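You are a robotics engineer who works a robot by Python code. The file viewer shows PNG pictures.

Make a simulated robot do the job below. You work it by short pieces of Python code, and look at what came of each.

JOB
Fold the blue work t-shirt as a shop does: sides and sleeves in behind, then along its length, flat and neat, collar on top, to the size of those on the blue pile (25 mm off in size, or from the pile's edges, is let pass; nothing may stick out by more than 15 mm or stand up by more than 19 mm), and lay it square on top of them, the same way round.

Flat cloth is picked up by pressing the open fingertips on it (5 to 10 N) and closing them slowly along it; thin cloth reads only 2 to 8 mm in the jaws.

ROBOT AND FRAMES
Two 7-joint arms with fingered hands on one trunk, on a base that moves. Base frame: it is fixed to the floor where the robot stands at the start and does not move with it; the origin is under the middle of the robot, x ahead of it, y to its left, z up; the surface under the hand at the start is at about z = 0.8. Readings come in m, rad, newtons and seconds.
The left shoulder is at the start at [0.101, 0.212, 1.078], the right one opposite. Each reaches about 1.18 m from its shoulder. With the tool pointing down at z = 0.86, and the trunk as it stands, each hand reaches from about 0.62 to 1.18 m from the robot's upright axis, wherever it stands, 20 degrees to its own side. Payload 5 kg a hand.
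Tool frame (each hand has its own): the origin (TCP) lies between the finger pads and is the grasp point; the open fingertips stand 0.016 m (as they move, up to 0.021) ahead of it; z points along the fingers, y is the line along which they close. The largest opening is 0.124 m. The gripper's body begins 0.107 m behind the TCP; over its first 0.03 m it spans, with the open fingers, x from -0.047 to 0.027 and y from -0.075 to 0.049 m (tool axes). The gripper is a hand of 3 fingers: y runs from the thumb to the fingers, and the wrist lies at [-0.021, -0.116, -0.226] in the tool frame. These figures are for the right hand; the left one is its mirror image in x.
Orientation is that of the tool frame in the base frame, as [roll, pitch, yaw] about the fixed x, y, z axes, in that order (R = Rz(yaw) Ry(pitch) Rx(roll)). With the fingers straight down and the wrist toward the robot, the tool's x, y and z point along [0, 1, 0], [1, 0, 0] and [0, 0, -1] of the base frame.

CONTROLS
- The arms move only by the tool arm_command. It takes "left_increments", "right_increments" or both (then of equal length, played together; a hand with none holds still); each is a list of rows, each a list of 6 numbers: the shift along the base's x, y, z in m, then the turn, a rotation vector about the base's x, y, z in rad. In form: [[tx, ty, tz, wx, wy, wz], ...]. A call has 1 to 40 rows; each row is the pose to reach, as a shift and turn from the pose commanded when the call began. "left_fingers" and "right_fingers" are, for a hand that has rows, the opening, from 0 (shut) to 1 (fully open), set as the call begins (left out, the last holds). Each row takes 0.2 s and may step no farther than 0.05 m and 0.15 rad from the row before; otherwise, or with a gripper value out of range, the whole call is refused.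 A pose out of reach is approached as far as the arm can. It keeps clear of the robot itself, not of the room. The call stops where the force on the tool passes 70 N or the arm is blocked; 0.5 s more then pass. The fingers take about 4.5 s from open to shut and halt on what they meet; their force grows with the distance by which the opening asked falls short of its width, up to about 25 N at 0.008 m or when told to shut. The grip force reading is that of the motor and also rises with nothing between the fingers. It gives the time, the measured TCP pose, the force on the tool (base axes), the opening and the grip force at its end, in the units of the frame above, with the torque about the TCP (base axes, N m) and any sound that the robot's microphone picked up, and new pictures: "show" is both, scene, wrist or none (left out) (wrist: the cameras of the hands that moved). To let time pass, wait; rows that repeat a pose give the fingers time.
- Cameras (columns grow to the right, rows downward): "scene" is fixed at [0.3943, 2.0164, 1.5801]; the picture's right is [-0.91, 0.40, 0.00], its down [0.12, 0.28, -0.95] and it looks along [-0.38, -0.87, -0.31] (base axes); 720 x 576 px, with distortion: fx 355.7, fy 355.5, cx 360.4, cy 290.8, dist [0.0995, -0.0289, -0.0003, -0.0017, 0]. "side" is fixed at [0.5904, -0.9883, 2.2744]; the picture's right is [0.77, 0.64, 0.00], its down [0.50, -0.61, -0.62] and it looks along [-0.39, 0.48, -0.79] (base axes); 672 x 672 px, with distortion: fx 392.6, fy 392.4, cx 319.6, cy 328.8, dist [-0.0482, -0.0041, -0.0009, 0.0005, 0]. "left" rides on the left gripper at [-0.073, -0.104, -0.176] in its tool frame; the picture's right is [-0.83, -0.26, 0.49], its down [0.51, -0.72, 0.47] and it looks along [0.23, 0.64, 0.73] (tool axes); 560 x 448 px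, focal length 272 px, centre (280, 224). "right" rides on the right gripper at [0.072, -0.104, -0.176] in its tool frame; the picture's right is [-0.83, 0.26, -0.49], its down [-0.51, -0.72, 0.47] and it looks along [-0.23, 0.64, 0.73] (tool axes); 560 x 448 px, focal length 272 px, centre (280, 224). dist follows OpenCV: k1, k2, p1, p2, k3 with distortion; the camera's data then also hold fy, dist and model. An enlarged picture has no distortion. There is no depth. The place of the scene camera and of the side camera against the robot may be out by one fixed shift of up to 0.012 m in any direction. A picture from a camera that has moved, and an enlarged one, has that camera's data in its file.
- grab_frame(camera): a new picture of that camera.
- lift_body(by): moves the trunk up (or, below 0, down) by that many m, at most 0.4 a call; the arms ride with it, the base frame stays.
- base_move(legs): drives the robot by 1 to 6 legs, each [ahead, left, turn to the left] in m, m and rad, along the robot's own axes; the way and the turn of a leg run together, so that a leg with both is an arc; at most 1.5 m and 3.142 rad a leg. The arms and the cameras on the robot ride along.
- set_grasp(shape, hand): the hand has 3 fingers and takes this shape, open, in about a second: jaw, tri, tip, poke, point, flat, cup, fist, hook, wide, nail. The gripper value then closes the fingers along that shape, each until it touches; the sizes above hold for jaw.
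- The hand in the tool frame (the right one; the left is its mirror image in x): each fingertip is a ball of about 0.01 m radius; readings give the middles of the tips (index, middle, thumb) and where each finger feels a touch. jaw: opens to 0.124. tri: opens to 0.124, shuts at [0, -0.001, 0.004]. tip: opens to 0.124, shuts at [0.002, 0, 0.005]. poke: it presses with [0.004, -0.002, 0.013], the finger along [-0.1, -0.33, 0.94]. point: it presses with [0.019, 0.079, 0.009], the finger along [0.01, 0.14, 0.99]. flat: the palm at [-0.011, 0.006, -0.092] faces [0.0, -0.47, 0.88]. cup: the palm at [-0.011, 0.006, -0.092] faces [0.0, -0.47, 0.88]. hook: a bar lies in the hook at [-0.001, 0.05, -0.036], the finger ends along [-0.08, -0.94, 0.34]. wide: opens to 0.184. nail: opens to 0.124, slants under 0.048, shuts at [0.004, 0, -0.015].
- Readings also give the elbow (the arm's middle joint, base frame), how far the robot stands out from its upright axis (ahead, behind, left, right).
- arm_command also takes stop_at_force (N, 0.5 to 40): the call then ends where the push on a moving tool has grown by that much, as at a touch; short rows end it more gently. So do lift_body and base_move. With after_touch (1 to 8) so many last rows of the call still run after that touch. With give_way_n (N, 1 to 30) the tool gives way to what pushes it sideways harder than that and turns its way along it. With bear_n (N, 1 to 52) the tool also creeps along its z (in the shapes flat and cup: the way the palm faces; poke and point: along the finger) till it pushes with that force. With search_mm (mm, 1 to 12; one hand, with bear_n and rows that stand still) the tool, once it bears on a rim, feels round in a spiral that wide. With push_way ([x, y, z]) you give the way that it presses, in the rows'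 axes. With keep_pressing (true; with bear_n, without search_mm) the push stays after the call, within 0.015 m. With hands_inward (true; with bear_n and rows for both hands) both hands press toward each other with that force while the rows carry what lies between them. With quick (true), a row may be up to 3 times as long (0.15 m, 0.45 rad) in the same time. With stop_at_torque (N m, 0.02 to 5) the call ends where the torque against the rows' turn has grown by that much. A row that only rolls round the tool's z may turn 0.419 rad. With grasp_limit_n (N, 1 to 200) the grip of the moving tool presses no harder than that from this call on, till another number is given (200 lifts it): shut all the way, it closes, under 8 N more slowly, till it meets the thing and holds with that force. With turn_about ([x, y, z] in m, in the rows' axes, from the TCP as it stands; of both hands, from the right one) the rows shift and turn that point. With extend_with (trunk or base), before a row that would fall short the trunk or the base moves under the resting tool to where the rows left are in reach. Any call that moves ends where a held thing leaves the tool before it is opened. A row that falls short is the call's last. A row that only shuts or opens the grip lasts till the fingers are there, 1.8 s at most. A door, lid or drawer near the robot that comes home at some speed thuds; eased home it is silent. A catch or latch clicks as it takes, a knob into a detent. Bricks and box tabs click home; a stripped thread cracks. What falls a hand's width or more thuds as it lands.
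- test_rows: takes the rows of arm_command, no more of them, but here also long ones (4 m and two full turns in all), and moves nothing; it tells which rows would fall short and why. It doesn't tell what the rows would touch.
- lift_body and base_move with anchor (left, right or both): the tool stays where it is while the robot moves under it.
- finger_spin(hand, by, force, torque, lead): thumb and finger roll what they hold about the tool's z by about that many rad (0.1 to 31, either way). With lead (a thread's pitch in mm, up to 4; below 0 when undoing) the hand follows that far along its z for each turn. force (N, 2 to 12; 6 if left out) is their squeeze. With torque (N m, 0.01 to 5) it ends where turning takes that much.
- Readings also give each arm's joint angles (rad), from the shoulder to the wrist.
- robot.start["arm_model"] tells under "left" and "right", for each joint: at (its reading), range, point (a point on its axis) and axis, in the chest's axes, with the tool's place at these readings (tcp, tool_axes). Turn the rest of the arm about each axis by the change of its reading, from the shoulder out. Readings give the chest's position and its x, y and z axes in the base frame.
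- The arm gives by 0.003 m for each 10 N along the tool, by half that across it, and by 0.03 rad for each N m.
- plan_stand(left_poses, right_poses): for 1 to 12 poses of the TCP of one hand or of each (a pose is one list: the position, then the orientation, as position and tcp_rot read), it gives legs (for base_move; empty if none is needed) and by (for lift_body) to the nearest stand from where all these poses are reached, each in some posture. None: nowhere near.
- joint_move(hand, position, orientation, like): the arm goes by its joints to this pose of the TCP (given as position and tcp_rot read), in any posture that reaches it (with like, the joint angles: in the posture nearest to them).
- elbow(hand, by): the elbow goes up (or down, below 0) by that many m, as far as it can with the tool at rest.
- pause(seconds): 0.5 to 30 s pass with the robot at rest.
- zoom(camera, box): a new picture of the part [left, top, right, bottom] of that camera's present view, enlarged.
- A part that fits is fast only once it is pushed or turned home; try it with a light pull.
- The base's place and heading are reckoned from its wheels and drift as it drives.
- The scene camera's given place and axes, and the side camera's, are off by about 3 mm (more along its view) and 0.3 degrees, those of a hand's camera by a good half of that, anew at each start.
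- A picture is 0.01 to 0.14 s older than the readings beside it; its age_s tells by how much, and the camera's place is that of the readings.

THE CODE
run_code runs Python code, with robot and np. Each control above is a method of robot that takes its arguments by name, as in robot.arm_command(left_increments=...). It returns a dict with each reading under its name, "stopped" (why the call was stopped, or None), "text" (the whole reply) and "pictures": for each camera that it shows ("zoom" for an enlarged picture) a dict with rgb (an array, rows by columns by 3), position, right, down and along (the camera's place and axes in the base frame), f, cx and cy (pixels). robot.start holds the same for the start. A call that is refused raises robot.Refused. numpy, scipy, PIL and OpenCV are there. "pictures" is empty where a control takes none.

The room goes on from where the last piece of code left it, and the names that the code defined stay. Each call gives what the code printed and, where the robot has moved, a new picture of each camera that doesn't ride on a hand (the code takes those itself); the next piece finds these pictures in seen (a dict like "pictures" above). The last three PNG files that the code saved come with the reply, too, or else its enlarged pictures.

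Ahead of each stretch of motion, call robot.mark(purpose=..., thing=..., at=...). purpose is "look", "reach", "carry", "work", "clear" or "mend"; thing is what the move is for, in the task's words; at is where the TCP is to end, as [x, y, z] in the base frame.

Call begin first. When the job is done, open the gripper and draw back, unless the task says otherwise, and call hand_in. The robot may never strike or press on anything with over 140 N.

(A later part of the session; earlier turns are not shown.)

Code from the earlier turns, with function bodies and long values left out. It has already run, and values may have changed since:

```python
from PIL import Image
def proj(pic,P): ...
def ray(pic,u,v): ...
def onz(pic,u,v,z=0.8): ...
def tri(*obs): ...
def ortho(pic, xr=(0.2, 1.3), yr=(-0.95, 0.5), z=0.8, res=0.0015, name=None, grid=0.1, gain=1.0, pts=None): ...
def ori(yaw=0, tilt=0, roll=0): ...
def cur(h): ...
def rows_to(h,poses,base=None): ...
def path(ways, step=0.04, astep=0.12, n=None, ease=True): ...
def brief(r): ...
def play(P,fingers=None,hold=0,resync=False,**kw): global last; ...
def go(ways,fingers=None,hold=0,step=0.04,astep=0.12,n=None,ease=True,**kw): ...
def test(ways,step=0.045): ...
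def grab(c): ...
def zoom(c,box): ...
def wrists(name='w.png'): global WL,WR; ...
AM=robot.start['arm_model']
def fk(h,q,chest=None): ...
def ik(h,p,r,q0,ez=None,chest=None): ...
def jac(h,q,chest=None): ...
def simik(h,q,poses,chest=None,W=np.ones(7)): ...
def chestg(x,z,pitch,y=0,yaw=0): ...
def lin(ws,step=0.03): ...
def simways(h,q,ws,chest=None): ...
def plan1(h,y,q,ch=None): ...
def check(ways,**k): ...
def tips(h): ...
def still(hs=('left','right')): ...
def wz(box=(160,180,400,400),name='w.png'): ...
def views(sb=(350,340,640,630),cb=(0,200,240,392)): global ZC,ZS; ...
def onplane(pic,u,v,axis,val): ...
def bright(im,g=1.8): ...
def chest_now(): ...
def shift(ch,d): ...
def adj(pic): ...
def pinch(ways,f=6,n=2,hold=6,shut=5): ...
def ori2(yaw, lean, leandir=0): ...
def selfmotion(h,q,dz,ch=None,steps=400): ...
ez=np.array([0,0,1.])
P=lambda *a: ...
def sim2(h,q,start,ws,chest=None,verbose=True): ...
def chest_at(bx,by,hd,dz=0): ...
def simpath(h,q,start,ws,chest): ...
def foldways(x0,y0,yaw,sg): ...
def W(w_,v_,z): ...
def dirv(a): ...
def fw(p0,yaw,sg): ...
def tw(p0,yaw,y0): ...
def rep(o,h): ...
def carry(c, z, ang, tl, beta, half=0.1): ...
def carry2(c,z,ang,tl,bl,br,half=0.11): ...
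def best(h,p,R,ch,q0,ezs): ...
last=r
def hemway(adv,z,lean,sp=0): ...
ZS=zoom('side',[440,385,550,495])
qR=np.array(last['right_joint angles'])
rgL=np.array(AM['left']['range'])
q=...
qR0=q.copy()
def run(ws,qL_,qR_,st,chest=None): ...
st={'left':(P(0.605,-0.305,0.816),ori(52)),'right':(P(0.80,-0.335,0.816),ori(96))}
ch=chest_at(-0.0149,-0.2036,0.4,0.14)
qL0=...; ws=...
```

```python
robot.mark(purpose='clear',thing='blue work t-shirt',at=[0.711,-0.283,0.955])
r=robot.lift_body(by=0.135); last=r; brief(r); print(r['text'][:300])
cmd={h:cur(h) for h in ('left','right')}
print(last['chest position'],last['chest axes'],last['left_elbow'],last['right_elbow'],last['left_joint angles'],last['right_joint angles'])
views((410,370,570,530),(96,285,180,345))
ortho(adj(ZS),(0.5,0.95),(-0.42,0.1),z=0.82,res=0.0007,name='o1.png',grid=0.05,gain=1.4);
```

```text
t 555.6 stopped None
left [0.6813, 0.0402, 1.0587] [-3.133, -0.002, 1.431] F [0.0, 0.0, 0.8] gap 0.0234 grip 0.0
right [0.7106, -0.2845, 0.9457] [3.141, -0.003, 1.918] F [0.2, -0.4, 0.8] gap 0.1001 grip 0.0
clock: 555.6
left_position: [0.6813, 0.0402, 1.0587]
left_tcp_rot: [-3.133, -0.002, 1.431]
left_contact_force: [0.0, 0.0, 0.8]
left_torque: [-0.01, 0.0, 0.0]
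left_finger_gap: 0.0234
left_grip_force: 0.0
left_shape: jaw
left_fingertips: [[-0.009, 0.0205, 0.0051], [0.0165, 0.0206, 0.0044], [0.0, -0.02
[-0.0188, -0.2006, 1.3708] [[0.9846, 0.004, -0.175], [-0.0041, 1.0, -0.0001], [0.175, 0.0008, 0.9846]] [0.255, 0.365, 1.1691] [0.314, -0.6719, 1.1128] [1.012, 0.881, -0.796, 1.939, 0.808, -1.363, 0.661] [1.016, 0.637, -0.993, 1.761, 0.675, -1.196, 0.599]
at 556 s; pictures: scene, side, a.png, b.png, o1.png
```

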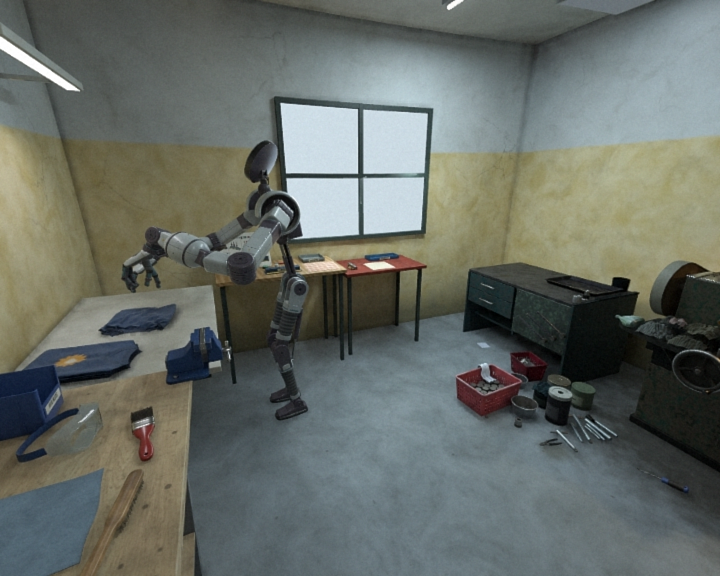

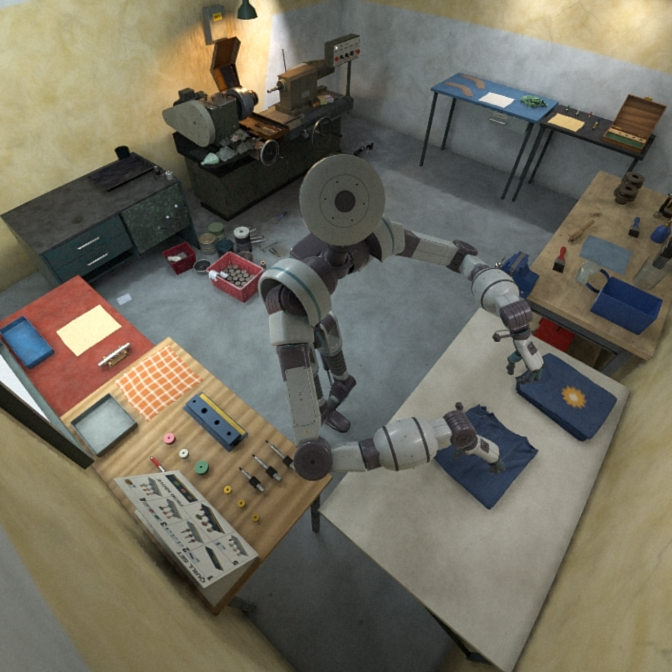

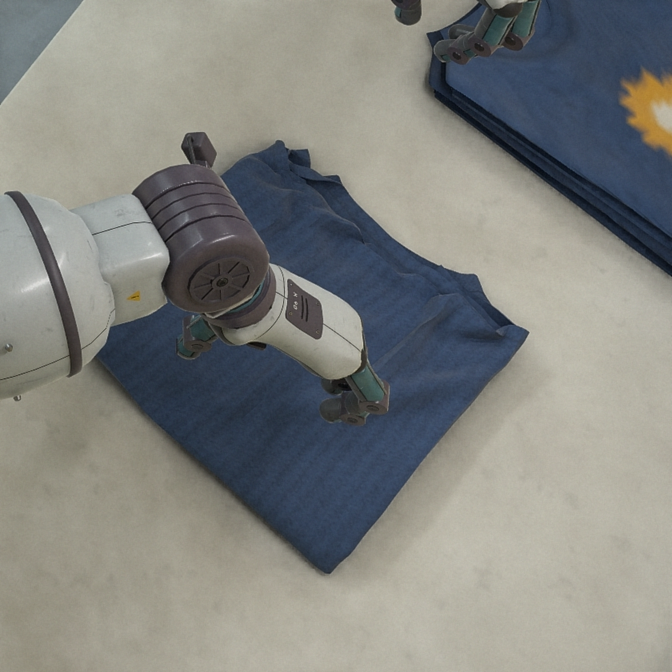

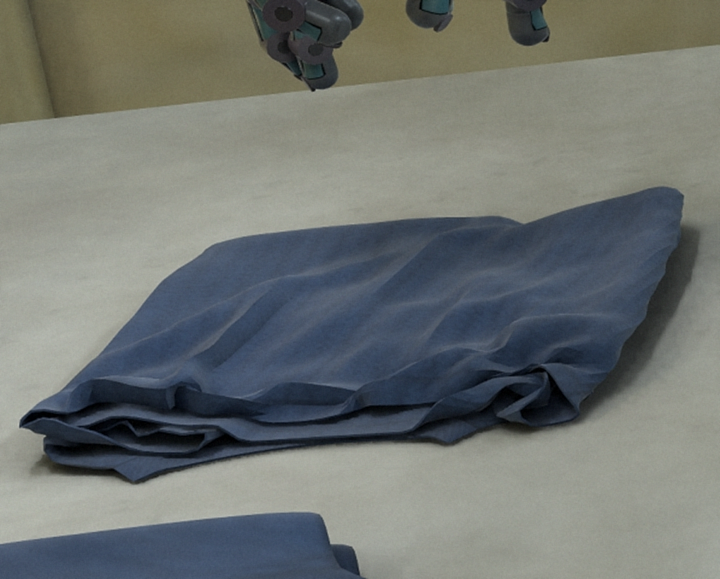

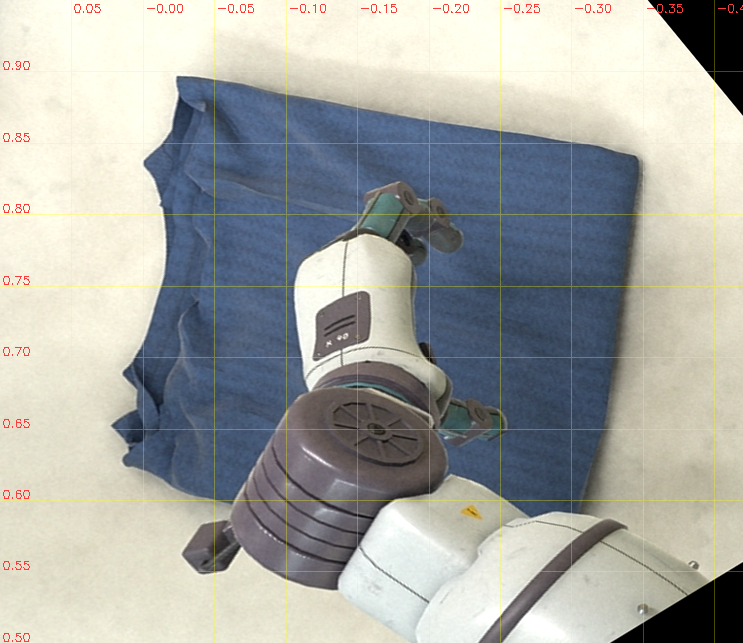

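```python
CH0=(np.array(last['chest position']),np.array(last['chest axes']).T); B0=np.array(last['robot x, y, heading'])
qL=np.array(last['left_joint angles']); qR=np.array(last['right_joint angles'])
print(fk('left',qL)[2][1].round(3),fk('right',qR)[2][1].round(3))
print('direct approach')
a=sim2('left',qL,cur('left'),[((0.62,-0.2,0.96),ori(30)),((0.605,-0.305,0.87),ori(52)),((0.605,-0.305,0.816),ori(52))])
b=sim2('right',qR,cur('right'),[((0.80,-0.335,0.87),ori(96)),((0.80,-0.335,0.816),ori(96))])
for ezz in (1.25,1.33):
  qL0,ep,er,pts=ik('left',P(0.605,-0.305,0.816),ori(52),np.array([1.7,0.05,-2.06,1.6,1.0,-1.45,2.7]),ez=ezz); print(qL0.round(2),ep,pts[3].round(2))
  for tls in ((0,0,0,0,0,10,20),(8,22,30,32,32,32,32)):
    print(ezz,tls)
    ws=[carry2(c_,z_,an,tl,29,15,0.1) for (c_,z_,an),tl in zip([((0.705,-0.31),0.86,81),((0.715,-0.23),0.96,81),((0.725,-0.14),1.06,81),((0.73,-0.06),1.15,78),((0.72,-0.04),1.2,60),((0.68,-0.04),1.21,25),((0.64,-0.06),1.21,-7.5)],tls)]
    sim2('left',qL0,st['left'],[w['left'] for w in ws])
```

```text
[0.    0.011 1.367] [ 0.002 -0.412  1.367]
direct approach
   l [ 0.62 -0.2   0.96] q [ 0.95  0.35 -1.04  1.9   0.2  -1.95  1.48] el [0.34 0.15 1.05] minz 1.05 wr [ 0.51 -0.24  1.19] err 0.0
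   l [ 0.6  -0.3   0.87] q [ 0.88  0.06 -1.1   1.56  0.02 -2.01  1.83] el [0.32 0.01 1.01] minz 1.01 wr [ 0.52 -0.38  1.1 ] err 0.016
   l [ 0.6  -0.3   0.82] q [ 0.84  0.05 -1.13  1.48  0.   -1.97  1.86] el [0.31 0.01 1.  ] minz 1.0 wr [ 0.52 -0.38  1.04] err 0.008
   r [ 0.8  -0.34  0.87] q [ 1.24  0.38 -1.04  0.8   1.66 -1.35 -1.46] el [ 0.41 -0.56  1.16] minz 1.12 wr [ 0.83 -0.45  1.1 ] err 0.0
   r [ 0.8  -0.34  0.82] q [ 1.22  0.32 -1.04  0.66  1.66 -1.31 -1.56] el [ 0.41 -0.53  1.15] minz 1.15 wr [ 0.83 -0.45  1.04] err 0.0
[ 1.53  0.05 -2.03  1.48  0.97 -1.61  2.53] 6.727542833658106e-08 [0.47 0.   1.25]
1.25 (0, 0, 0, 0, 0, 10, 20)
   l [ 0.61 -0.29  0.86] q [ 1.59  0.09 -2.    1.57  1.01 -1.65  2.52] el [0.47 0.02 1.28] minz 1.26 wr [ 0.52 -0.37  1.09] err 0.0
   l [ 0.62 -0.21  0.96] q [ 1.74  0.28 -1.96  1.78  1.07 -1.7   2.47] el [0.47 0.11 1.35] minz 1.29 wr [ 0.53 -0.29  1.19] err 0.0
   l [ 0.63 -0.12  1.06] q [ 1.89  0.49 -1.92  1.93  1.13 -1.72  2.35] el [0.43 0.21 1.42] minz 1.37 wr [ 0.54 -0.2   1.29] err 0.0
   l [ 0.63 -0.04  1.15] q [ 2.03  0.69 -1.89  2.01  1.17 -1.71  2.15] el [0.38 0.29 1.47] minz 1.43 wr [ 0.54 -0.11  1.38] err 0.0
   l [0.63 0.01 1.2 ] q [ 2.12  0.87 -1.88  2.08  1.13 -1.54  1.75] el [0.31 0.36 1.48] minz 1.47 wr [ 0.52 -0.03  1.43] err 0.0
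   l [0.64 0.05 1.21] q [ 2.14  1.1  -1.92  2.17  0.97 -1.13  1.14] el [0.23 0.42 1.45] minz 1.45 wr [0.49 0.06 1.42] err 0.0
   l [0.65 0.04 1.21] q [ 2.13  1.21 -1.96  2.11  1.12 -0.62  0.48] el [0.19 0.45 1.43] minz 1.43 wr [0.5  0.13 1.39] err 0.0
1.25 (8, 22, 30, 32, 32, 32, 32)
   l [ 0.61 -0.29  0.86] q [ 1.59  0.01 -2.04  1.5   1.02 -1.75  2.5 ] el [ 0.47 -0.01  1.28] minz 1.26 wr [ 0.51 -0.4   1.07] err 0.0
   l [ 0.62 -0.21  0.96] q [ 1.75  0.07 -2.08  1.64  1.08 -1.95  2.44] el [0.48 0.02 1.35] minz 1.29 wr [ 0.52 -0.37  1.14] err 0.0
   l [ 0.63 -0.12  1.06] q [ 1.95  0.19 -2.14  1.8   1.13 -2.01  2.38] el [0.47 0.07 1.44] minz 1.37 wr [ 0.52 -0.3   1.21] err 0.003
   l [ 0.63 -0.04  1.15] q [ 2.13  0.36 -2.18  1.97  1.09 -1.99  2.24] el [0.43 0.16 1.52] minz 1.46 wr [ 0.52 -0.22  1.29] err 0.001
   l [0.63 0.01 1.2 ] q [ 2.3   0.56 -2.27  2.18  0.85 -1.77  2.02] el [0.37 0.24 1.57] minz 1.53 wr [ 0.47 -0.12  1.34] err 0.0
   l [0.64 0.05 1.21] q [ 2.48  0.94 -2.47  2.33  0.39 -1.14  1.63] el [0.24 0.39 1.55] minz 1.55 wr [0.43 0.04 1.35] err 0.0
   l [0.65 0.04 1.21] q [ 2.56  1.11 -2.57  2.19  0.29 -0.39  1.3 ] el [0.18 0.43 1.51] minz 1.51 wr [0.47 0.14 1.36] err 0.008
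[ 1.72 -0.07 -2.29  1.48  1.21 -1.4   2.64] 1.7700866157380072e-07 [ 0.47 -0.05  1.33]
1.33 (0, 0, 0, 0, 0, 10, 20)
   l [ 0.61 -0.29  0.86] q [ 1.79 -0.03 -2.26  1.57  1.24 -1.42  2.63] el [ 0.48 -0.03  1.36] minz 1.34 wr [ 0.52 -0.37  1.09] err 0.0
   l [ 0.62 -0.21  0.96] q [ 1.97  0.15 -2.24  1.78  1.28 -1.44  2.58] el [0.47 0.06 1.45] minz 1.38 wr [ 0.53 -0.29  1.19] err 0.0
   l [ 0.63 -0.12  1.06] q [ 2.15  0.36 -2.24  1.93  1.31 -1.45  2.45] el [0.43 0.15 1.53] minz 1.47 wr [ 0.54 -0.2   1.29] err 0.0
   l [ 0.63 -0.04  1.15] q [ 2.32  0.56 -2.25  2.01  1.33 -1.44  2.24] el [0.37 0.24 1.58] minz 1.54 wr [ 0.54 -0.11  1.38] err 0.0
   l [0.63 0.01 1.2 ] q [ 2.43  0.75 -2.28  2.08  1.25 -1.29  1.85] el [0.3  0.32 1.58] minz 1.58 wr [ 0.52 -0.03  1.43] err 0.0
   l [0.64 0.05 1.21] q [ 2.5   0.98 -2.36  2.17  0.99 -0.94  1.29] el [0.23 0.4  1.55] minz 1.55 wr [0.49 0.06 1.42] err 0.0
   l [0.65 0.04 1.21] q [ 2.54  1.08 -2.47  2.11  1.05 -0.42  0.69] el [0.19 0.42 1.52] minz 1.52 wr [0.5  0.13 1.39] err 0.0
1.33 (8, 22, 30, 32, 32, 32, 32)
   l [ 0.61 -0.29  0.86] q [ 1.78 -0.12 -2.29  1.5   1.27 -1.53  2.6 ] el [ 0.47 -0.07  1.36] minz 1.34 wr [ 0.51 -0.4   1.07] err 0.0
   l [ 0.62 -0.21  0.96] q [ 1.95 -0.08 -2.33  1.64  1.33 -1.71  2.54] el [ 0.47 -0.05  1.44] minz 1.38 wr [ 0.52 -0.37  1.14] err 0.0
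   l [ 0.63 -0.12  1.06] q [ 2.13  0.04 -2.37  1.8   1.34 -1.78  2.46] el [0.45 0.01 1.52] minz 1.46 wr [ 0.52 -0.3   1.21] err 0.0
   l [ 0.63 -0.04  1.15] q [ 2.32  0.2  -2.42  1.97  1.27 -1.74  2.35] el [0.41 0.08 1.6 ] minz 1.54 wr [ 0.52 -0.22  1.29] err 0.0
   l [0.63 0.01 1.2 ] q [ 2.49  0.38 -2.51  2.18  0.98 -1.55  2.18] el [0.35 0.17 1.65] minz 1.62 wr [ 0.47 -0.12  1.34] err 0.0
   l [0.64 0.05 1.21] q [ 2.56  0.87 -2.57  2.33  0.39 -1.11  1.73] el [0.24 0.37 1.58] minz 1.58 wr [0.43 0.03 1.36] err 0.012
   l [0.65 0.04 1.21] q [ 2.57  1.11 -2.57  2.19  0.28 -0.39  1.31] el [0.18 0.43 1.52] minz 1.52 wr [0.47 0.14 1.36] err 0.011
at 556 s; pictures: none, as the robot has not moved
```

```python
n82=dirv(82.5)
eR=P(0.806,-0.340,0)   # point on the fold edge, 0.036 from the far side
pR=eR+n82*0.016
print(pR)
ways={'right':[((0.76,-0.31,0.93),ori(55)),((pR[0],pR[1],0.875),ori(92))],'left':[((0.66,-0.02,1.04),ori(2)),((0.64,-0.09,1.01),ori(12))]}
print(check(ways))
t=test(ways)
robot.mark(purpose='reach',thing='blue work t-shirt',at=[pR[0],pR[1],0.816])
r=go(ways,fingers=0.4)
print(r['left_elbow'],r['right_elbow'],r['left_joint angles'],r['right_joint angles'])
views((410,370,570,530),(96,285,180,345)); wrists()
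```

```text
[ 0.80808842 -0.32413688  0.        ]
right elbow end [ 0.41 -0.56  1.16] minz 1.12 y -0.68 -0.56 q [ 1.24  0.37 -1.03  0.81  1.64 -1.31 -1.38] err 0.0
left elbow end [0.31 0.27 1.1 ] minz 1.1 y 0.27 0.36 q [ 0.98  0.63 -0.93  2.03  0.43 -1.7   1.16] err 0.0
True
every row is in reach
left fingertips at the last pose, as now bent (base frame): [[0.66, -0.094, 1.006], [0.655, -0.07, 1.006], [0.616, -0.095, 1.008]]
right fingertips at the last pose, as now bent (base frame): [[0.796, -0.265, 0.871], [0.821, -0.264, 0.871], [0.809, -0.385, 0.872]]
t 559.5 stopped None
left [0.6381, -0.0899, 1.0115] [-3.14, 0.0, 1.785] F [-0.2, 0.4, 0.0] gap 0.0482 grip 0.0
right [0.807, -0.3234, 0.8763] [-3.142, 0.0, -3.107] F [-0.3, -0.1, 0.4] gap 0.049 grip 0.0
[0.3038, 0.2679, 1.101] [0.4079, -0.5529, 1.158] [0.976, 0.623, -0.927, 2.026, 0.433, -1.707, 1.162] [1.227, 0.363, -0.991, 0.808, 1.606, -1.328, -1.381]
at 560 s; pictures: scene, side, a.png, b.png, w.png
```

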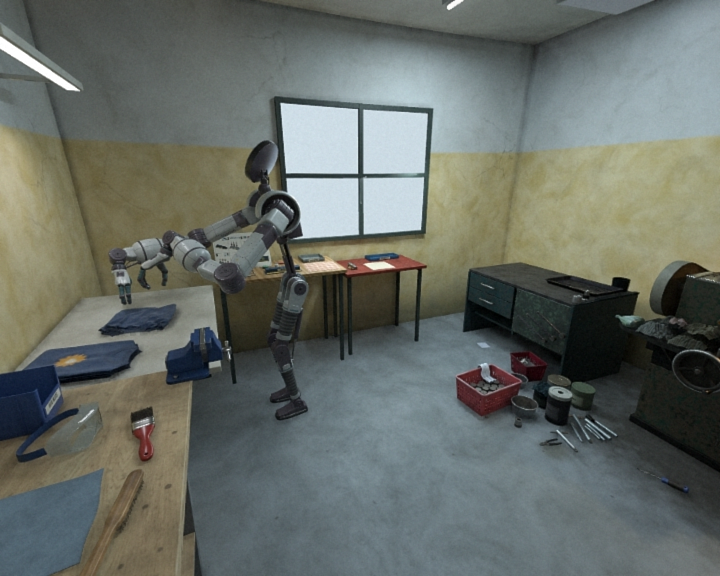

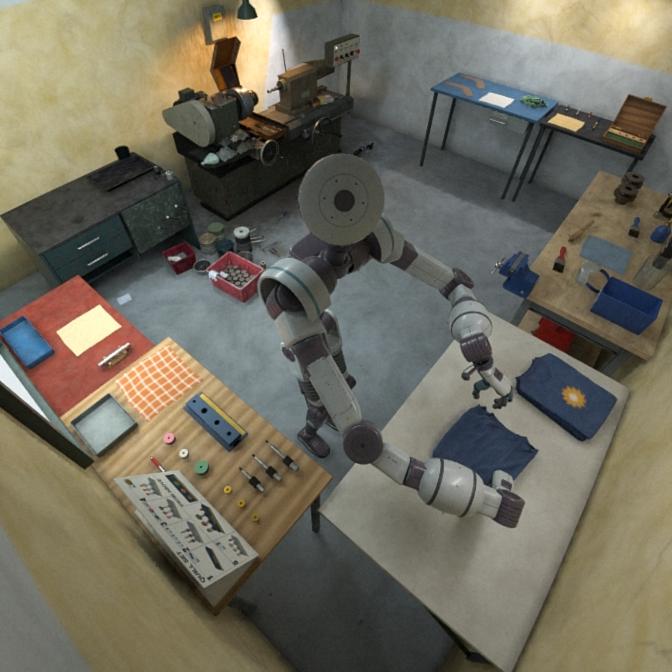

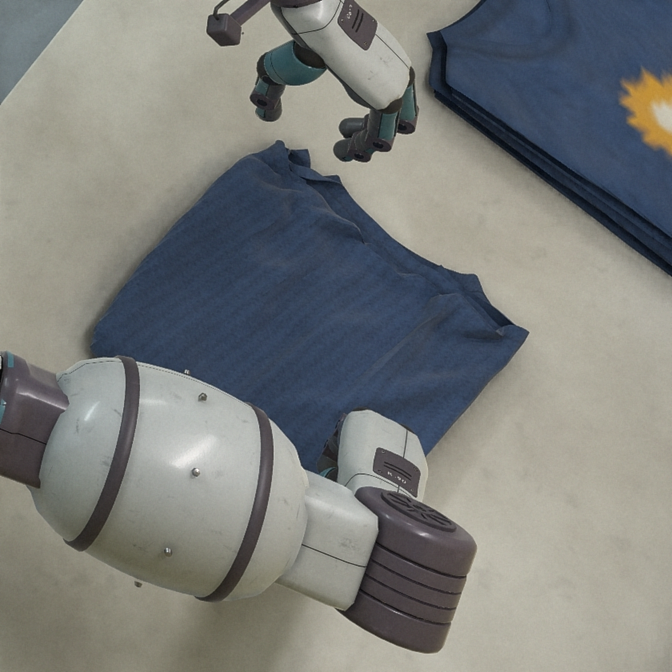

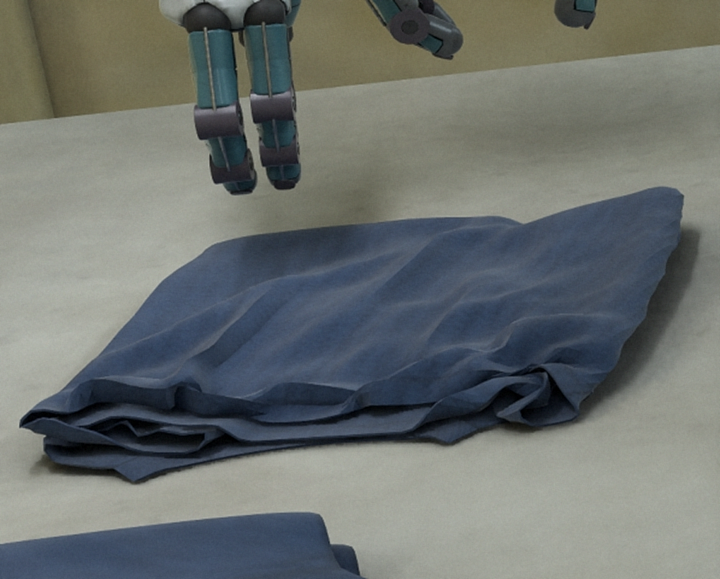

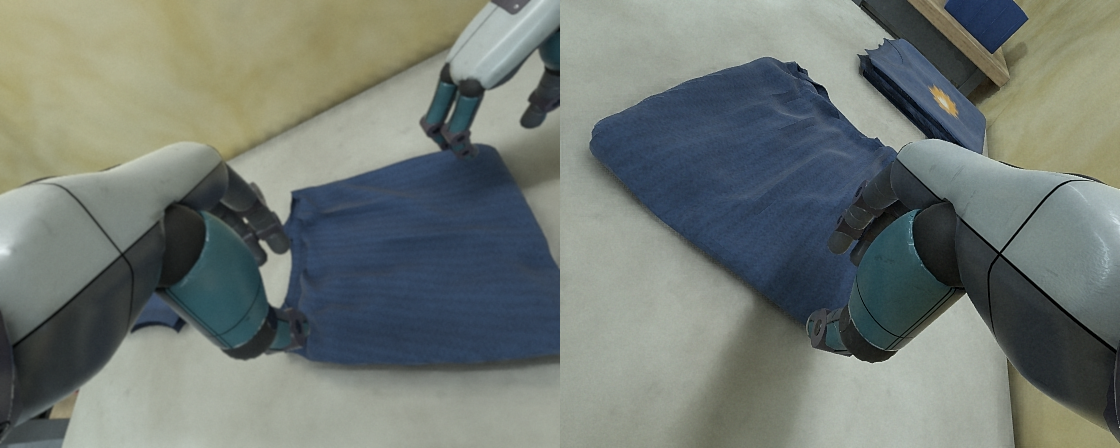

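```python
ZR=zoom('right',[0,30,300,350]); Image.fromarray(bright(ZR['rgb']) if False else np.clip(ZR['rgb']*1.4,0,255).astype(np.uint8)).save('a.png')
o1=ortho(WR,(0.52,0.9),(-0.40,-0.1),z=0.815,res=0.0006,grid=0.05,gain=1.4)
o2=ortho(adj(ZS),(0.52,0.9),(-0.40,-0.1),z=0.815,res=0.0006,grid=0.05,gain=1.4)
Image.fromarray(np.hstack([o1,o2])).save('o1.png')
print(ZR['rgb'].shape)
```

```text
(448, 560, 3)
at 560 s; pictures: a.png, o1.png
```

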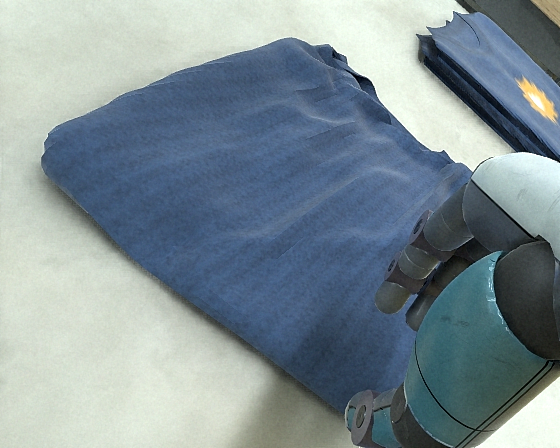

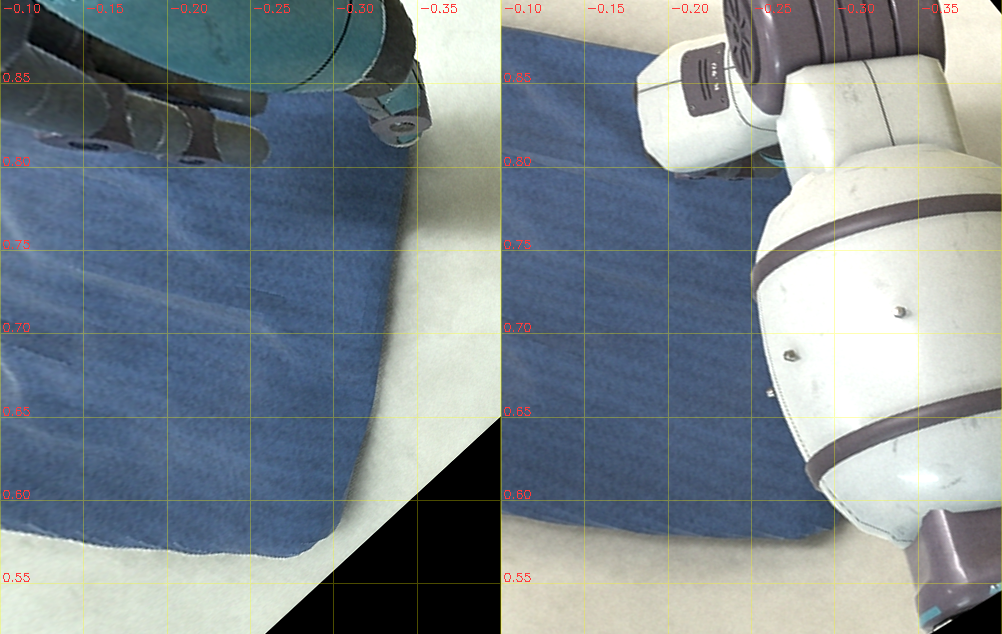

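```python
qL=np.array(last['left_joint angles'])
pL=P(0.615,-0.298,0.89)
qT,ep,er,pts=ik('left',pL,ori(62),np.array([1.6,0.1,-2.0,1.6,1.1,-1.65,2.6]),ez=1.29); print(qT.round(2),ep,pts[3].round(2))
ptsR=fk('right',np.array(last['right_joint angles']))[2]
def segd(a,b,c,d):
    s=np.linspace(0,1,15)[:,None]; A=a+(b-a)*s; B=c+(d-c)*s
    return np.linalg.norm(A[:,None]-B[None],axis=2).min()
for t_ in np.linspace(0,1,9):
    p_,R_,pt=fk('left',qL+(qT-qL)*t_)
    print(p_.round(3),R_.apply([0,0,1]).round(2),pt[3].round(2),pt[5].round(2),'clear',round(min(segd(pt[3],pt[5],ptsR[3],ptsR[5]),segd(p_,pt[5],ptsR[3],ptsR[5])),3))
ws=[carry2(c_,z_,an,tl,20,10,0.095) for (c_,z_,an),tl in zip([((0.71,-0.313),0.816,82),((0.715,-0.23),0.96,82),((0.725,-0.14),1.06,81),((0.73,-0.06),1.15,78),((0.72,-0.04),1.2,60),((0.68,-0.04),1.21,25),((0.64,-0.06),1.21,-7.5)],[0]*7)]
run(ws,qT,np.array(last['right_joint angles']),{'left':(pL,ori(62)),'right':cur('right')});
```

```text
[ 1.61  0.07 -1.95  1.51  1.12 -1.73  2.61] 3.075108803719227e-08 [0.47 0.01 1.29]
[ 0.638 -0.089  1.011] [-0. -0. -1.] [0.3  0.27 1.1 ] [ 0.52 -0.09  1.24] clear 0.397
[ 0.629 -0.153  0.989] [-0.08 -0.08 -0.99] [0.34 0.24 1.11] [ 0.53 -0.15  1.22] clear 0.344
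[ 0.617 -0.208  0.969] [-0.14 -0.13 -0.98] [0.37 0.21 1.13] [ 0.53 -0.2   1.21] clear 0.297
[ 0.604 -0.252  0.949] [-0.18 -0.16 -0.97] [0.39 0.17 1.15] [ 0.53 -0.24  1.19] clear 0.257
[ 0.594 -0.284  0.931] [-0.21 -0.16 -0.97] [0.42 0.14 1.17] [ 0.53 -0.29  1.18] clear 0.222
[ 0.587 -0.304  0.914] [-0.2  -0.14 -0.97] [0.44 0.11 1.2 ] [ 0.53 -0.32  1.16] clear 0.19
[ 0.588 -0.313  0.9  ] [-0.16 -0.11 -0.98] [0.45 0.08 1.23] [ 0.53 -0.35  1.14] clear 0.161
[ 0.597 -0.31   0.891] [-0.1  -0.06 -0.99] [0.46 0.04 1.26] [ 0.53 -0.38  1.13] clear 0.139
[ 0.615 -0.298  0.89 ] [ 0. -0. -1.] [0.47 0.01 1.29] [ 0.54 -0.39  1.12] clear 0.125
   l [ 0.62 -0.3   0.82] q [ 1.52  0.03 -2.01  1.39  1.06 -1.65  2.61] el [ 0.46 -0.01  1.25] minz 1.25 wr [ 0.54 -0.39  1.04] err 0.0
   l [ 0.62 -0.22  0.96] q [ 1.72  0.25 -1.93  1.7   1.15 -1.76  2.58] el [0.47 0.1  1.34] minz 1.26 wr [ 0.55 -0.31  1.19] err 0.0
   l [ 0.63 -0.13  1.06] q [ 1.87  0.45 -1.9   1.86  1.2  -1.78  2.46] el [0.44 0.19 1.41] minz 1.36 wr [ 0.56 -0.22  1.29] err 0.0
   l [ 0.64 -0.04  1.15] q [ 2.01  0.65 -1.87  1.95  1.22 -1.78  2.27] el [0.39 0.27 1.46] minz 1.42 wr [ 0.56 -0.13  1.38] err 0.0
   l [0.64 0.01 1.2 ] q [ 2.1   0.82 -1.87  2.04  1.15 -1.63  1.89] el [0.33 0.34 1.48] minz 1.47 wr [ 0.54 -0.05  1.43] err 0.0
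   l [0.64 0.05 1.21] q [ 2.11  1.04 -1.86  2.07  1.15 -1.24  1.2 ] el [0.25 0.41 1.46] minz 1.46 wr [0.52 0.06 1.44] err 0.0
   l [0.65 0.03 1.21] q [ 2.08  1.08 -1.83  1.96  1.45 -0.95  0.47] el [0.24 0.42 1.44] minz 1.44 wr [0.56 0.11 1.44] err 0.0
   r [ 0.8  -0.33  0.82] q [ 1.19  0.31 -0.99  0.68  1.61 -1.28 -1.49] el [ 0.41 -0.53  1.14] minz 1.14 wr [ 0.83 -0.44  1.04] err 0.0
   r [ 0.81 -0.24  0.96] q [ 1.3   0.32 -1.01  0.92  1.58 -1.35 -1.19] el [ 0.43 -0.53  1.18] minz 1.15 wr [ 0.83 -0.36  1.19] err 0.0
   r [ 0.82 -0.15  1.06] q [ 1.42  0.21 -1.02  0.91  1.57 -1.38 -1.03] el [ 0.46 -0.48  1.23] minz 1.19 wr [ 0.84 -0.27  1.29] err 0.0
   r [ 0.82 -0.08  1.15] q [ 1.54  0.1  -1.02  0.85  1.55 -1.4  -0.88] el [ 0.47 -0.43  1.29] minz 1.25 wr [ 0.84 -0.2   1.38] err 0.0
   r [ 0.8  -0.09  1.2 ] q [ 1.54  0.22 -1.04  1.15  1.43 -1.32 -0.4 ] el [ 0.47 -0.48  1.29] minz 1.29 wr [ 0.78 -0.2   1.43] err 0.0
   r [ 0.72 -0.13  1.21] q [ 1.52  0.42 -1.11  1.67  1.05 -1.38  0.52] el [ 0.44 -0.58  1.28] minz 1.28 wr [ 0.64 -0.21  1.44] err 0.0
   r [ 0.63 -0.15  1.21] q [ 1.51  0.45 -1.15  1.98  0.84 -1.78  1.24] el [ 0.44 -0.59  1.28] minz 1.28 wr [ 0.51 -0.18  1.44] err 0.0
at 560 s; pictures: none, as the robot has not moved
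```

```python
def clr(qa,qb):
    pa,_,A=fk('left',qa); pb,_,B=fk('right',qb)
    return round(min(segd(A[3],A[5],B[3],B[5]),segd(pa,A[5],B[3],B[5])),3)
qR=np.array(last['right_joint angles'])
for yaw in (46,50,54,58):
    qT,ep,er,pts=ik('left',P(0.615,-0.297,0.885),ori(yaw),np.array([1.6,0.1,-2.0,1.6,1.1,-1.65,2.6]),ez=1.28)
    q1=simik('left',qT,[(P(0.615,-0.297,z_),ori(yaw)) for z_ in (0.86,0.84,0.816)])[-1][0]
    q2=simik('right',qR,[(P(0.803,-0.328,z_),ori(92)) for z_ in (0.86,0.84,0.816)])[-1][0]
    print(yaw,qT.round(2),clr(qT,qR),clr(q1,q2))
```

```text
46 [ 1.59  0.13 -1.94  1.6   0.94 -1.66  2.4 ] 0.154 0.153
50 [ 1.59  0.11 -1.94  1.58  0.98 -1.69  2.45] 0.147 0.146
54 [ 1.59  0.1  -1.94  1.55  1.01 -1.71  2.5 ] 0.14 0.14
58 [ 1.59  0.08 -1.94  1.53  1.05 -1.72  2.55] 0.133 0.134
at 560 s; pictures: none, as the robot has not moved
```

```python
pL=P(0.617,-0.299,0.89)
qT,ep,er,pts=ik('left',pL,ori(48),np.array([1.6,0.1,-2.0,1.6,1.1,-1.65,2.6]),ez=1.28)
robot.mark(purpose='reach',thing='blue work t-shirt',at=[0.617,-0.299,0.816])
r=robot.joint_move(hand='left',position=list(pL),orientation=list(ori(48).as_euler('xyz')),like=list(qT)); last=r; brief(r)
cmd['left']=(pL,ori(48)) if not r['stopped'] else cur('left')
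print(r['left_elbow'],r['left_joint angles'],clr(np.array(r['left_joint angles']),np.array(r['right_joint angles'])))
wrists()
def tipsb(h):
    p_,R_=cur(h); return [p_+R_.apply(t_) for t_ in last[h+'_fingertips']]
tp=tipsb('left')+tipsb('right')
o1=ortho(WL,(0.52,0.9),(-0.40,-0.1),z=0.815,res=0.0006,grid=0.05,gain=1.4,pts=tp)
o2=ortho(WR,(0.52,0.9),(-0.40,-0.1),z=0.815,res=0.0006,grid=0.05,gain=1.4,pts=tp)
Image.fromarray(np.hstack([o1,o2])).save('o1.png')
```

```text
t 562.1 stopped None
left [0.6172, -0.2985, 0.8904] [-3.142, 0.002, 2.405] F [-0.3, 0.4, 0.1] gap 0.0482 grip 0.1
right [0.8068, -0.3234, 0.8767] [-3.142, 0.0, -3.107] F [-0.4, -0.2, 0.6] gap 0.049 grip 0.0
[0.465, 0.0439, 1.262] [1.543, 0.136, -1.873, 1.59, 0.906, -1.723, 2.389] 0.148
at 562 s; pictures: scene, side, w.png, o1.png
```

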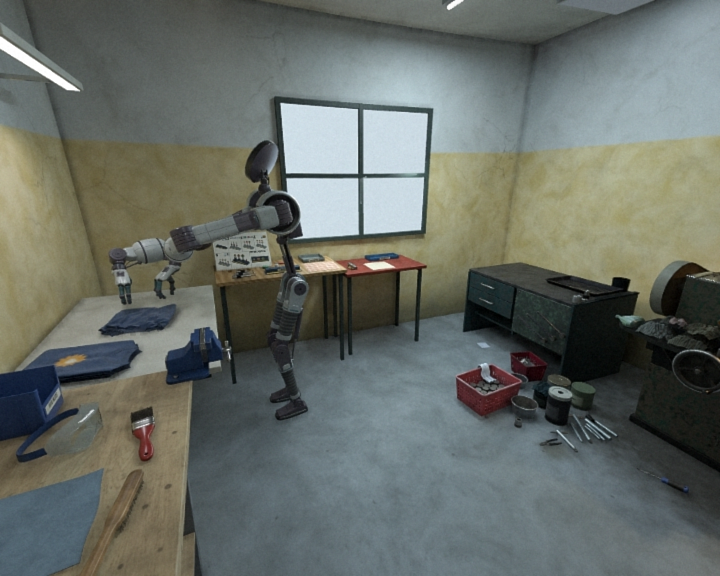

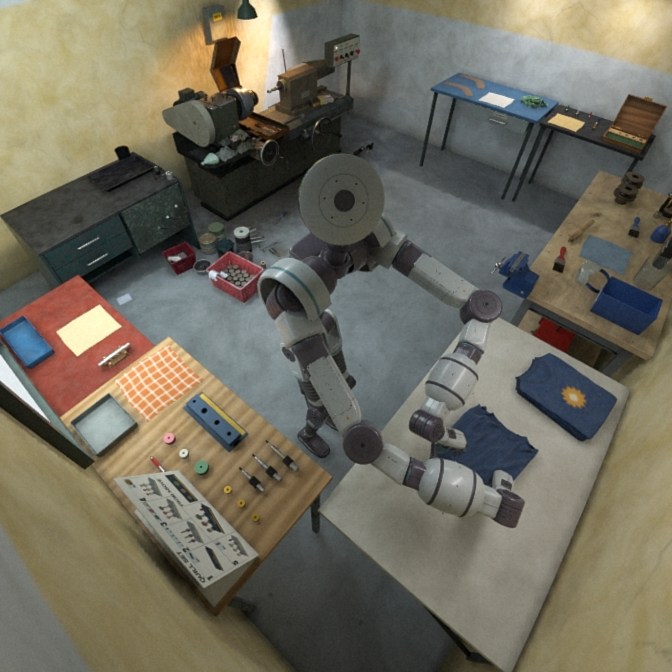

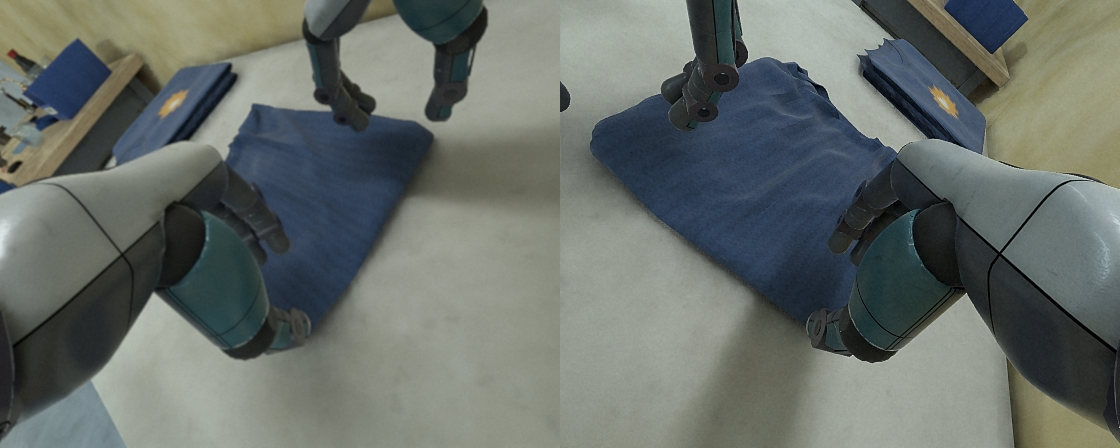

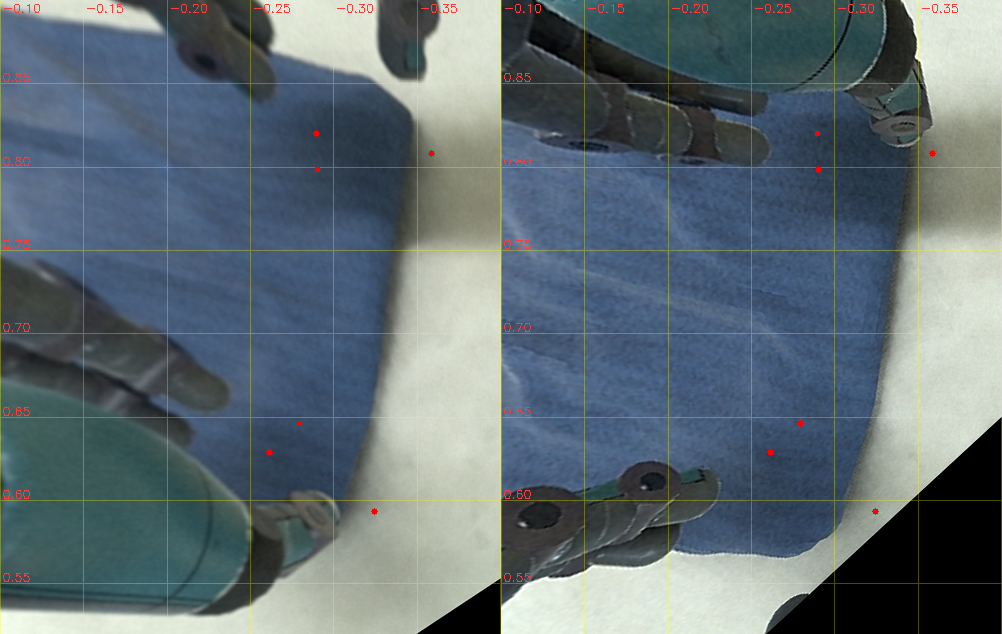

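```python
gL=P(0.618,-0.300,0); gR=P(0.803,-0.326,0)
cc=(gL+gR)/2; HALF=np.linalg.norm(gR-gL)/2; ANG=np.degrees(np.arctan2((gL-gR)[1],(gL-gR)[0]))-90
print(cc,HALF,ANG)
ws=[carry2(c_,z_,an,0,ANG-48,92-ANG,HALF) for (c_,z_,an) in [((cc[0],cc[1]),0.82,ANG),((0.72,-0.23),0.96,ANG),((0.73,-0.14),1.06,ANG),((0.735,-0.06),1.15,78),((0.72,-0.04),1.2,60),((0.69,-0.04),1.21,25),((0.65,-0.06),1.21,-7.5)]]
t=test({h:[w[h] for w in ws] for h in ('left','right')})
if 'every row' in t['text']:
    go({'left':[(gL+ez*0.826,ori(48))],'right':[(gR+ez*0.826,ori(92))]},step=0.025)
    r=pinch({'left':[(gL+ez*0.821,ori(48))],'right':[(gR+ez*0.821,ori(92))]},f=7)
    wrists(); views((410,370,570,530),(96,285,180,345))
```

```text
[ 0.7105 -0.313   0.    ] 0.09340904667108002 82.00001652778104
every row is in reach
left fingertips at the last pose, as now bent (base frame): [[0.682, 0.003, 1.205], [0.699, 0.021, 1.205], [0.636, 0.056, 1.207]]
right fingertips at the last pose, as now bent (base frame): [[0.67, -0.143, 1.206], [0.671, -0.166, 1.206], [0.602, -0.154, 1.208]]
t 563.8 stopped None
left [0.6181, -0.2997, 0.826] [-3.142, 0.0, 2.405] F [-0.3, 0.4, 1.3] gap 0.0482 grip 0.1
right [0.8018, -0.3262, 0.8272] [-3.142, 0.0, -3.107] F [0.0, -0.3, 0.3] gap 0.049 grip 0.1
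t 566.0 stopped None
left [0.6182, -0.3001, 0.822] [3.135, 0.0, 2.405] F [-0.3, -0.2, 6.5] gap 0.049 grip 0.2
right [0.8015, -0.3257, 0.8196] [3.135, 0.002, -3.107] F [0.5, -1.8, 7.2] gap 0.0493 grip 0.1
t 570.1 stopped None
left [0.6186, -0.2989, 0.8219] [3.138, 0.004, 2.405] F [0.8, 1.1, 7.5] gap 0.0 grip 14.8
right [0.8012, -0.3238, 0.8204] [3.14, 0.002, -3.105] F [-1.6, 0.9, 6.5] gap 0.0 grip 15.5
left [[-0.0096, 0.0063, 0.0054], [0.016, 0.0057, 0.004], [-0.0009, -0.0124, 0.0039]]
right [[0.0098, 0.005, 0.0052], [-0.0158, 0.0058, 0.0047], [0.0005, -0.0151, 0.0046]]
at 574 s; pictures: scene, side, w.png, a.png, b.png
```

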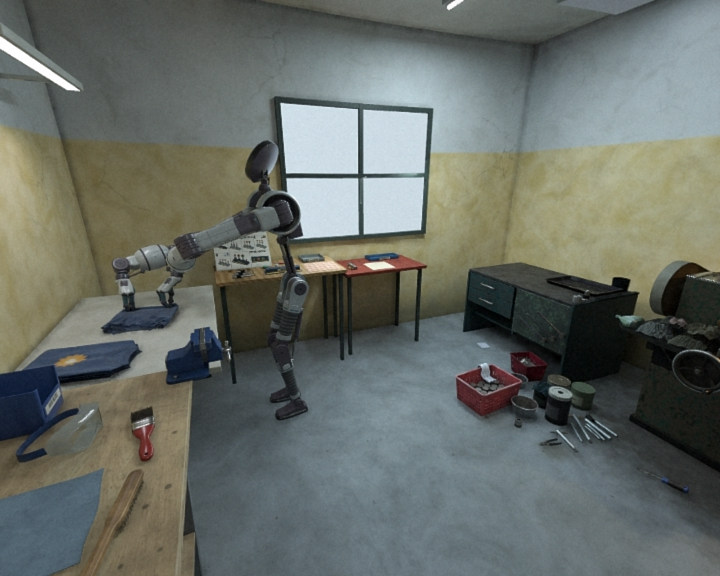

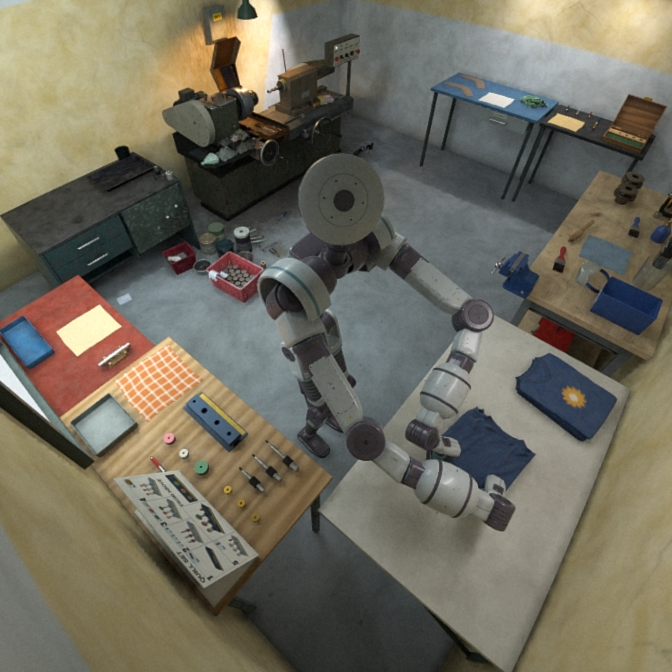

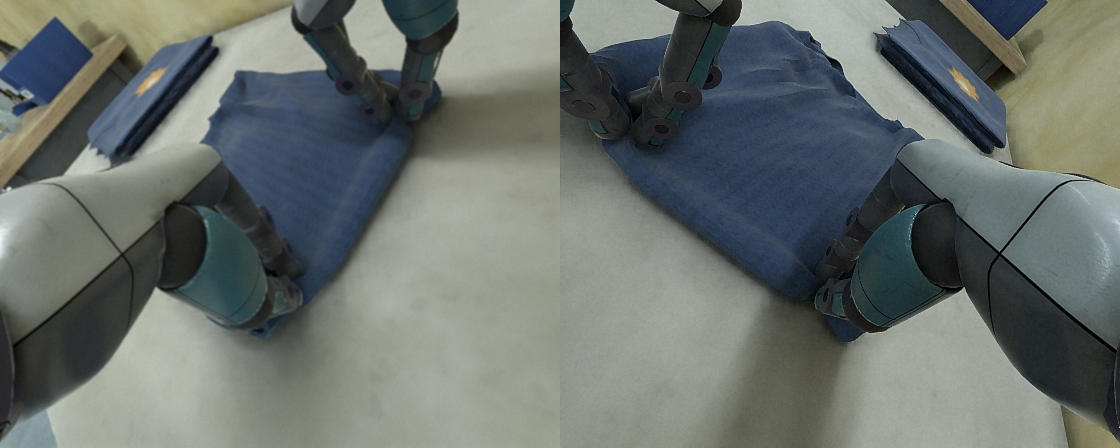

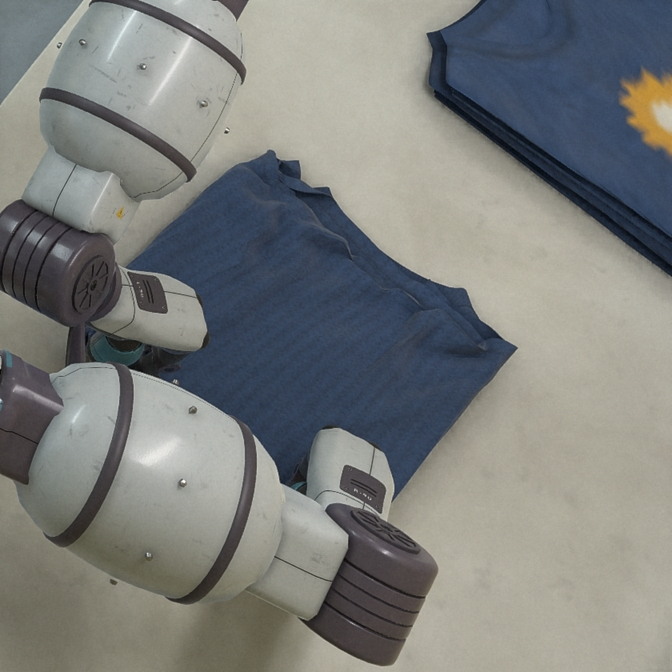

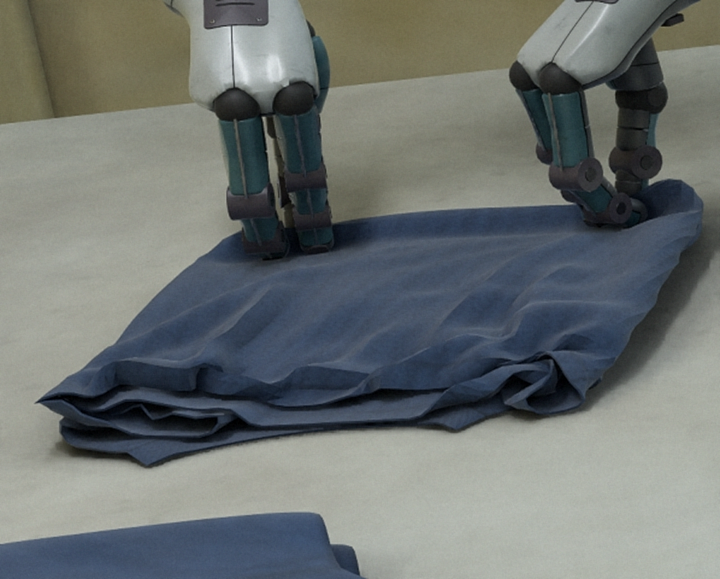

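```python
A1=zoom('left',[320,50,460,162]); A2=zoom('right',[0,70,140,182]); A3=zoom('left',[200,220,360,348]); A4=zoom('right',[200,220,360,348])
g=lambda p:np.clip(p['rgb']*1.9,0,255).astype(np.uint8)
Image.fromarray(np.vstack([np.hstack([g(A1),g(A2)]),np.hstack([g(A3),g(A4)])])).save('w.png')
print(last['text'])
```

```text
clock: 570.1
left_position: [0.6186, -0.2989, 0.8219]
left_tcp_rot: [3.138, 0.004, 2.405]
left_contact_force: [0.8, 1.1, 7.5]
left_mean force: [1.45, 1.27, 6.43]
left_torque: [-0.02, -0.11, -0.03]
left_finger_gap: 0.0
left_grip_force: 14.8
left_shape: jaw
left_fingertips: [[-0.0096, 0.0063, 0.0054], [0.016, 0.0057, 0.004], [-0.0009, -0.0124, 0.0039]]
left_joint angles: [1.463, 0.106, -1.92, 1.491, 0.836, -1.649, 2.395]
left_elbow: [0.4551, 0.0299, 1.2211]
right_position: [0.8012, -0.3238, 0.8204]
right_tcp_rot: [3.14, 0.002, -3.105]
right_contact_force: [-1.6, 0.9, 6.5]
right_mean force: [-1.74, 0.97, 6.24]
right_torque: [0.11, -0.04, -0.03]
right_finger_gap: 0.0
right_grip_force: 15.5
right_shape: jaw
right_fingertips: [[0.0098, 0.005, 0.0052], [-0.0158, 0.0058, 0.0047], [0.0005, -0.0151, 0.0046]]
right_joint angles: [1.196, 0.325, -1.007, 0.705, 1.621, -1.279, -1.475]
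right_elbow: [0.406, -0.5338, 1.1419]
left joints allow a turn about the tool's z of: [2.094, -0.175]
right joints allow a turn about the tool's z of: [0.524, -0.175]
trunk travel left (down, up): [-0.55, 0.013]
robot x, y, heading: [-0.015, -0.2036, 0.007]
stands out: [0.89, 0.26, 0.31, 0.42]
chest position: [-0.0218, -0.2003, 1.3709]
chest axes: [[0.985, 0.0039, -0.1726], [-0.004, 1.0, -0.0004], [0.1726, 0.001, 0.985]]
stops so far: 1
at 581 s; pictures: w.png
```

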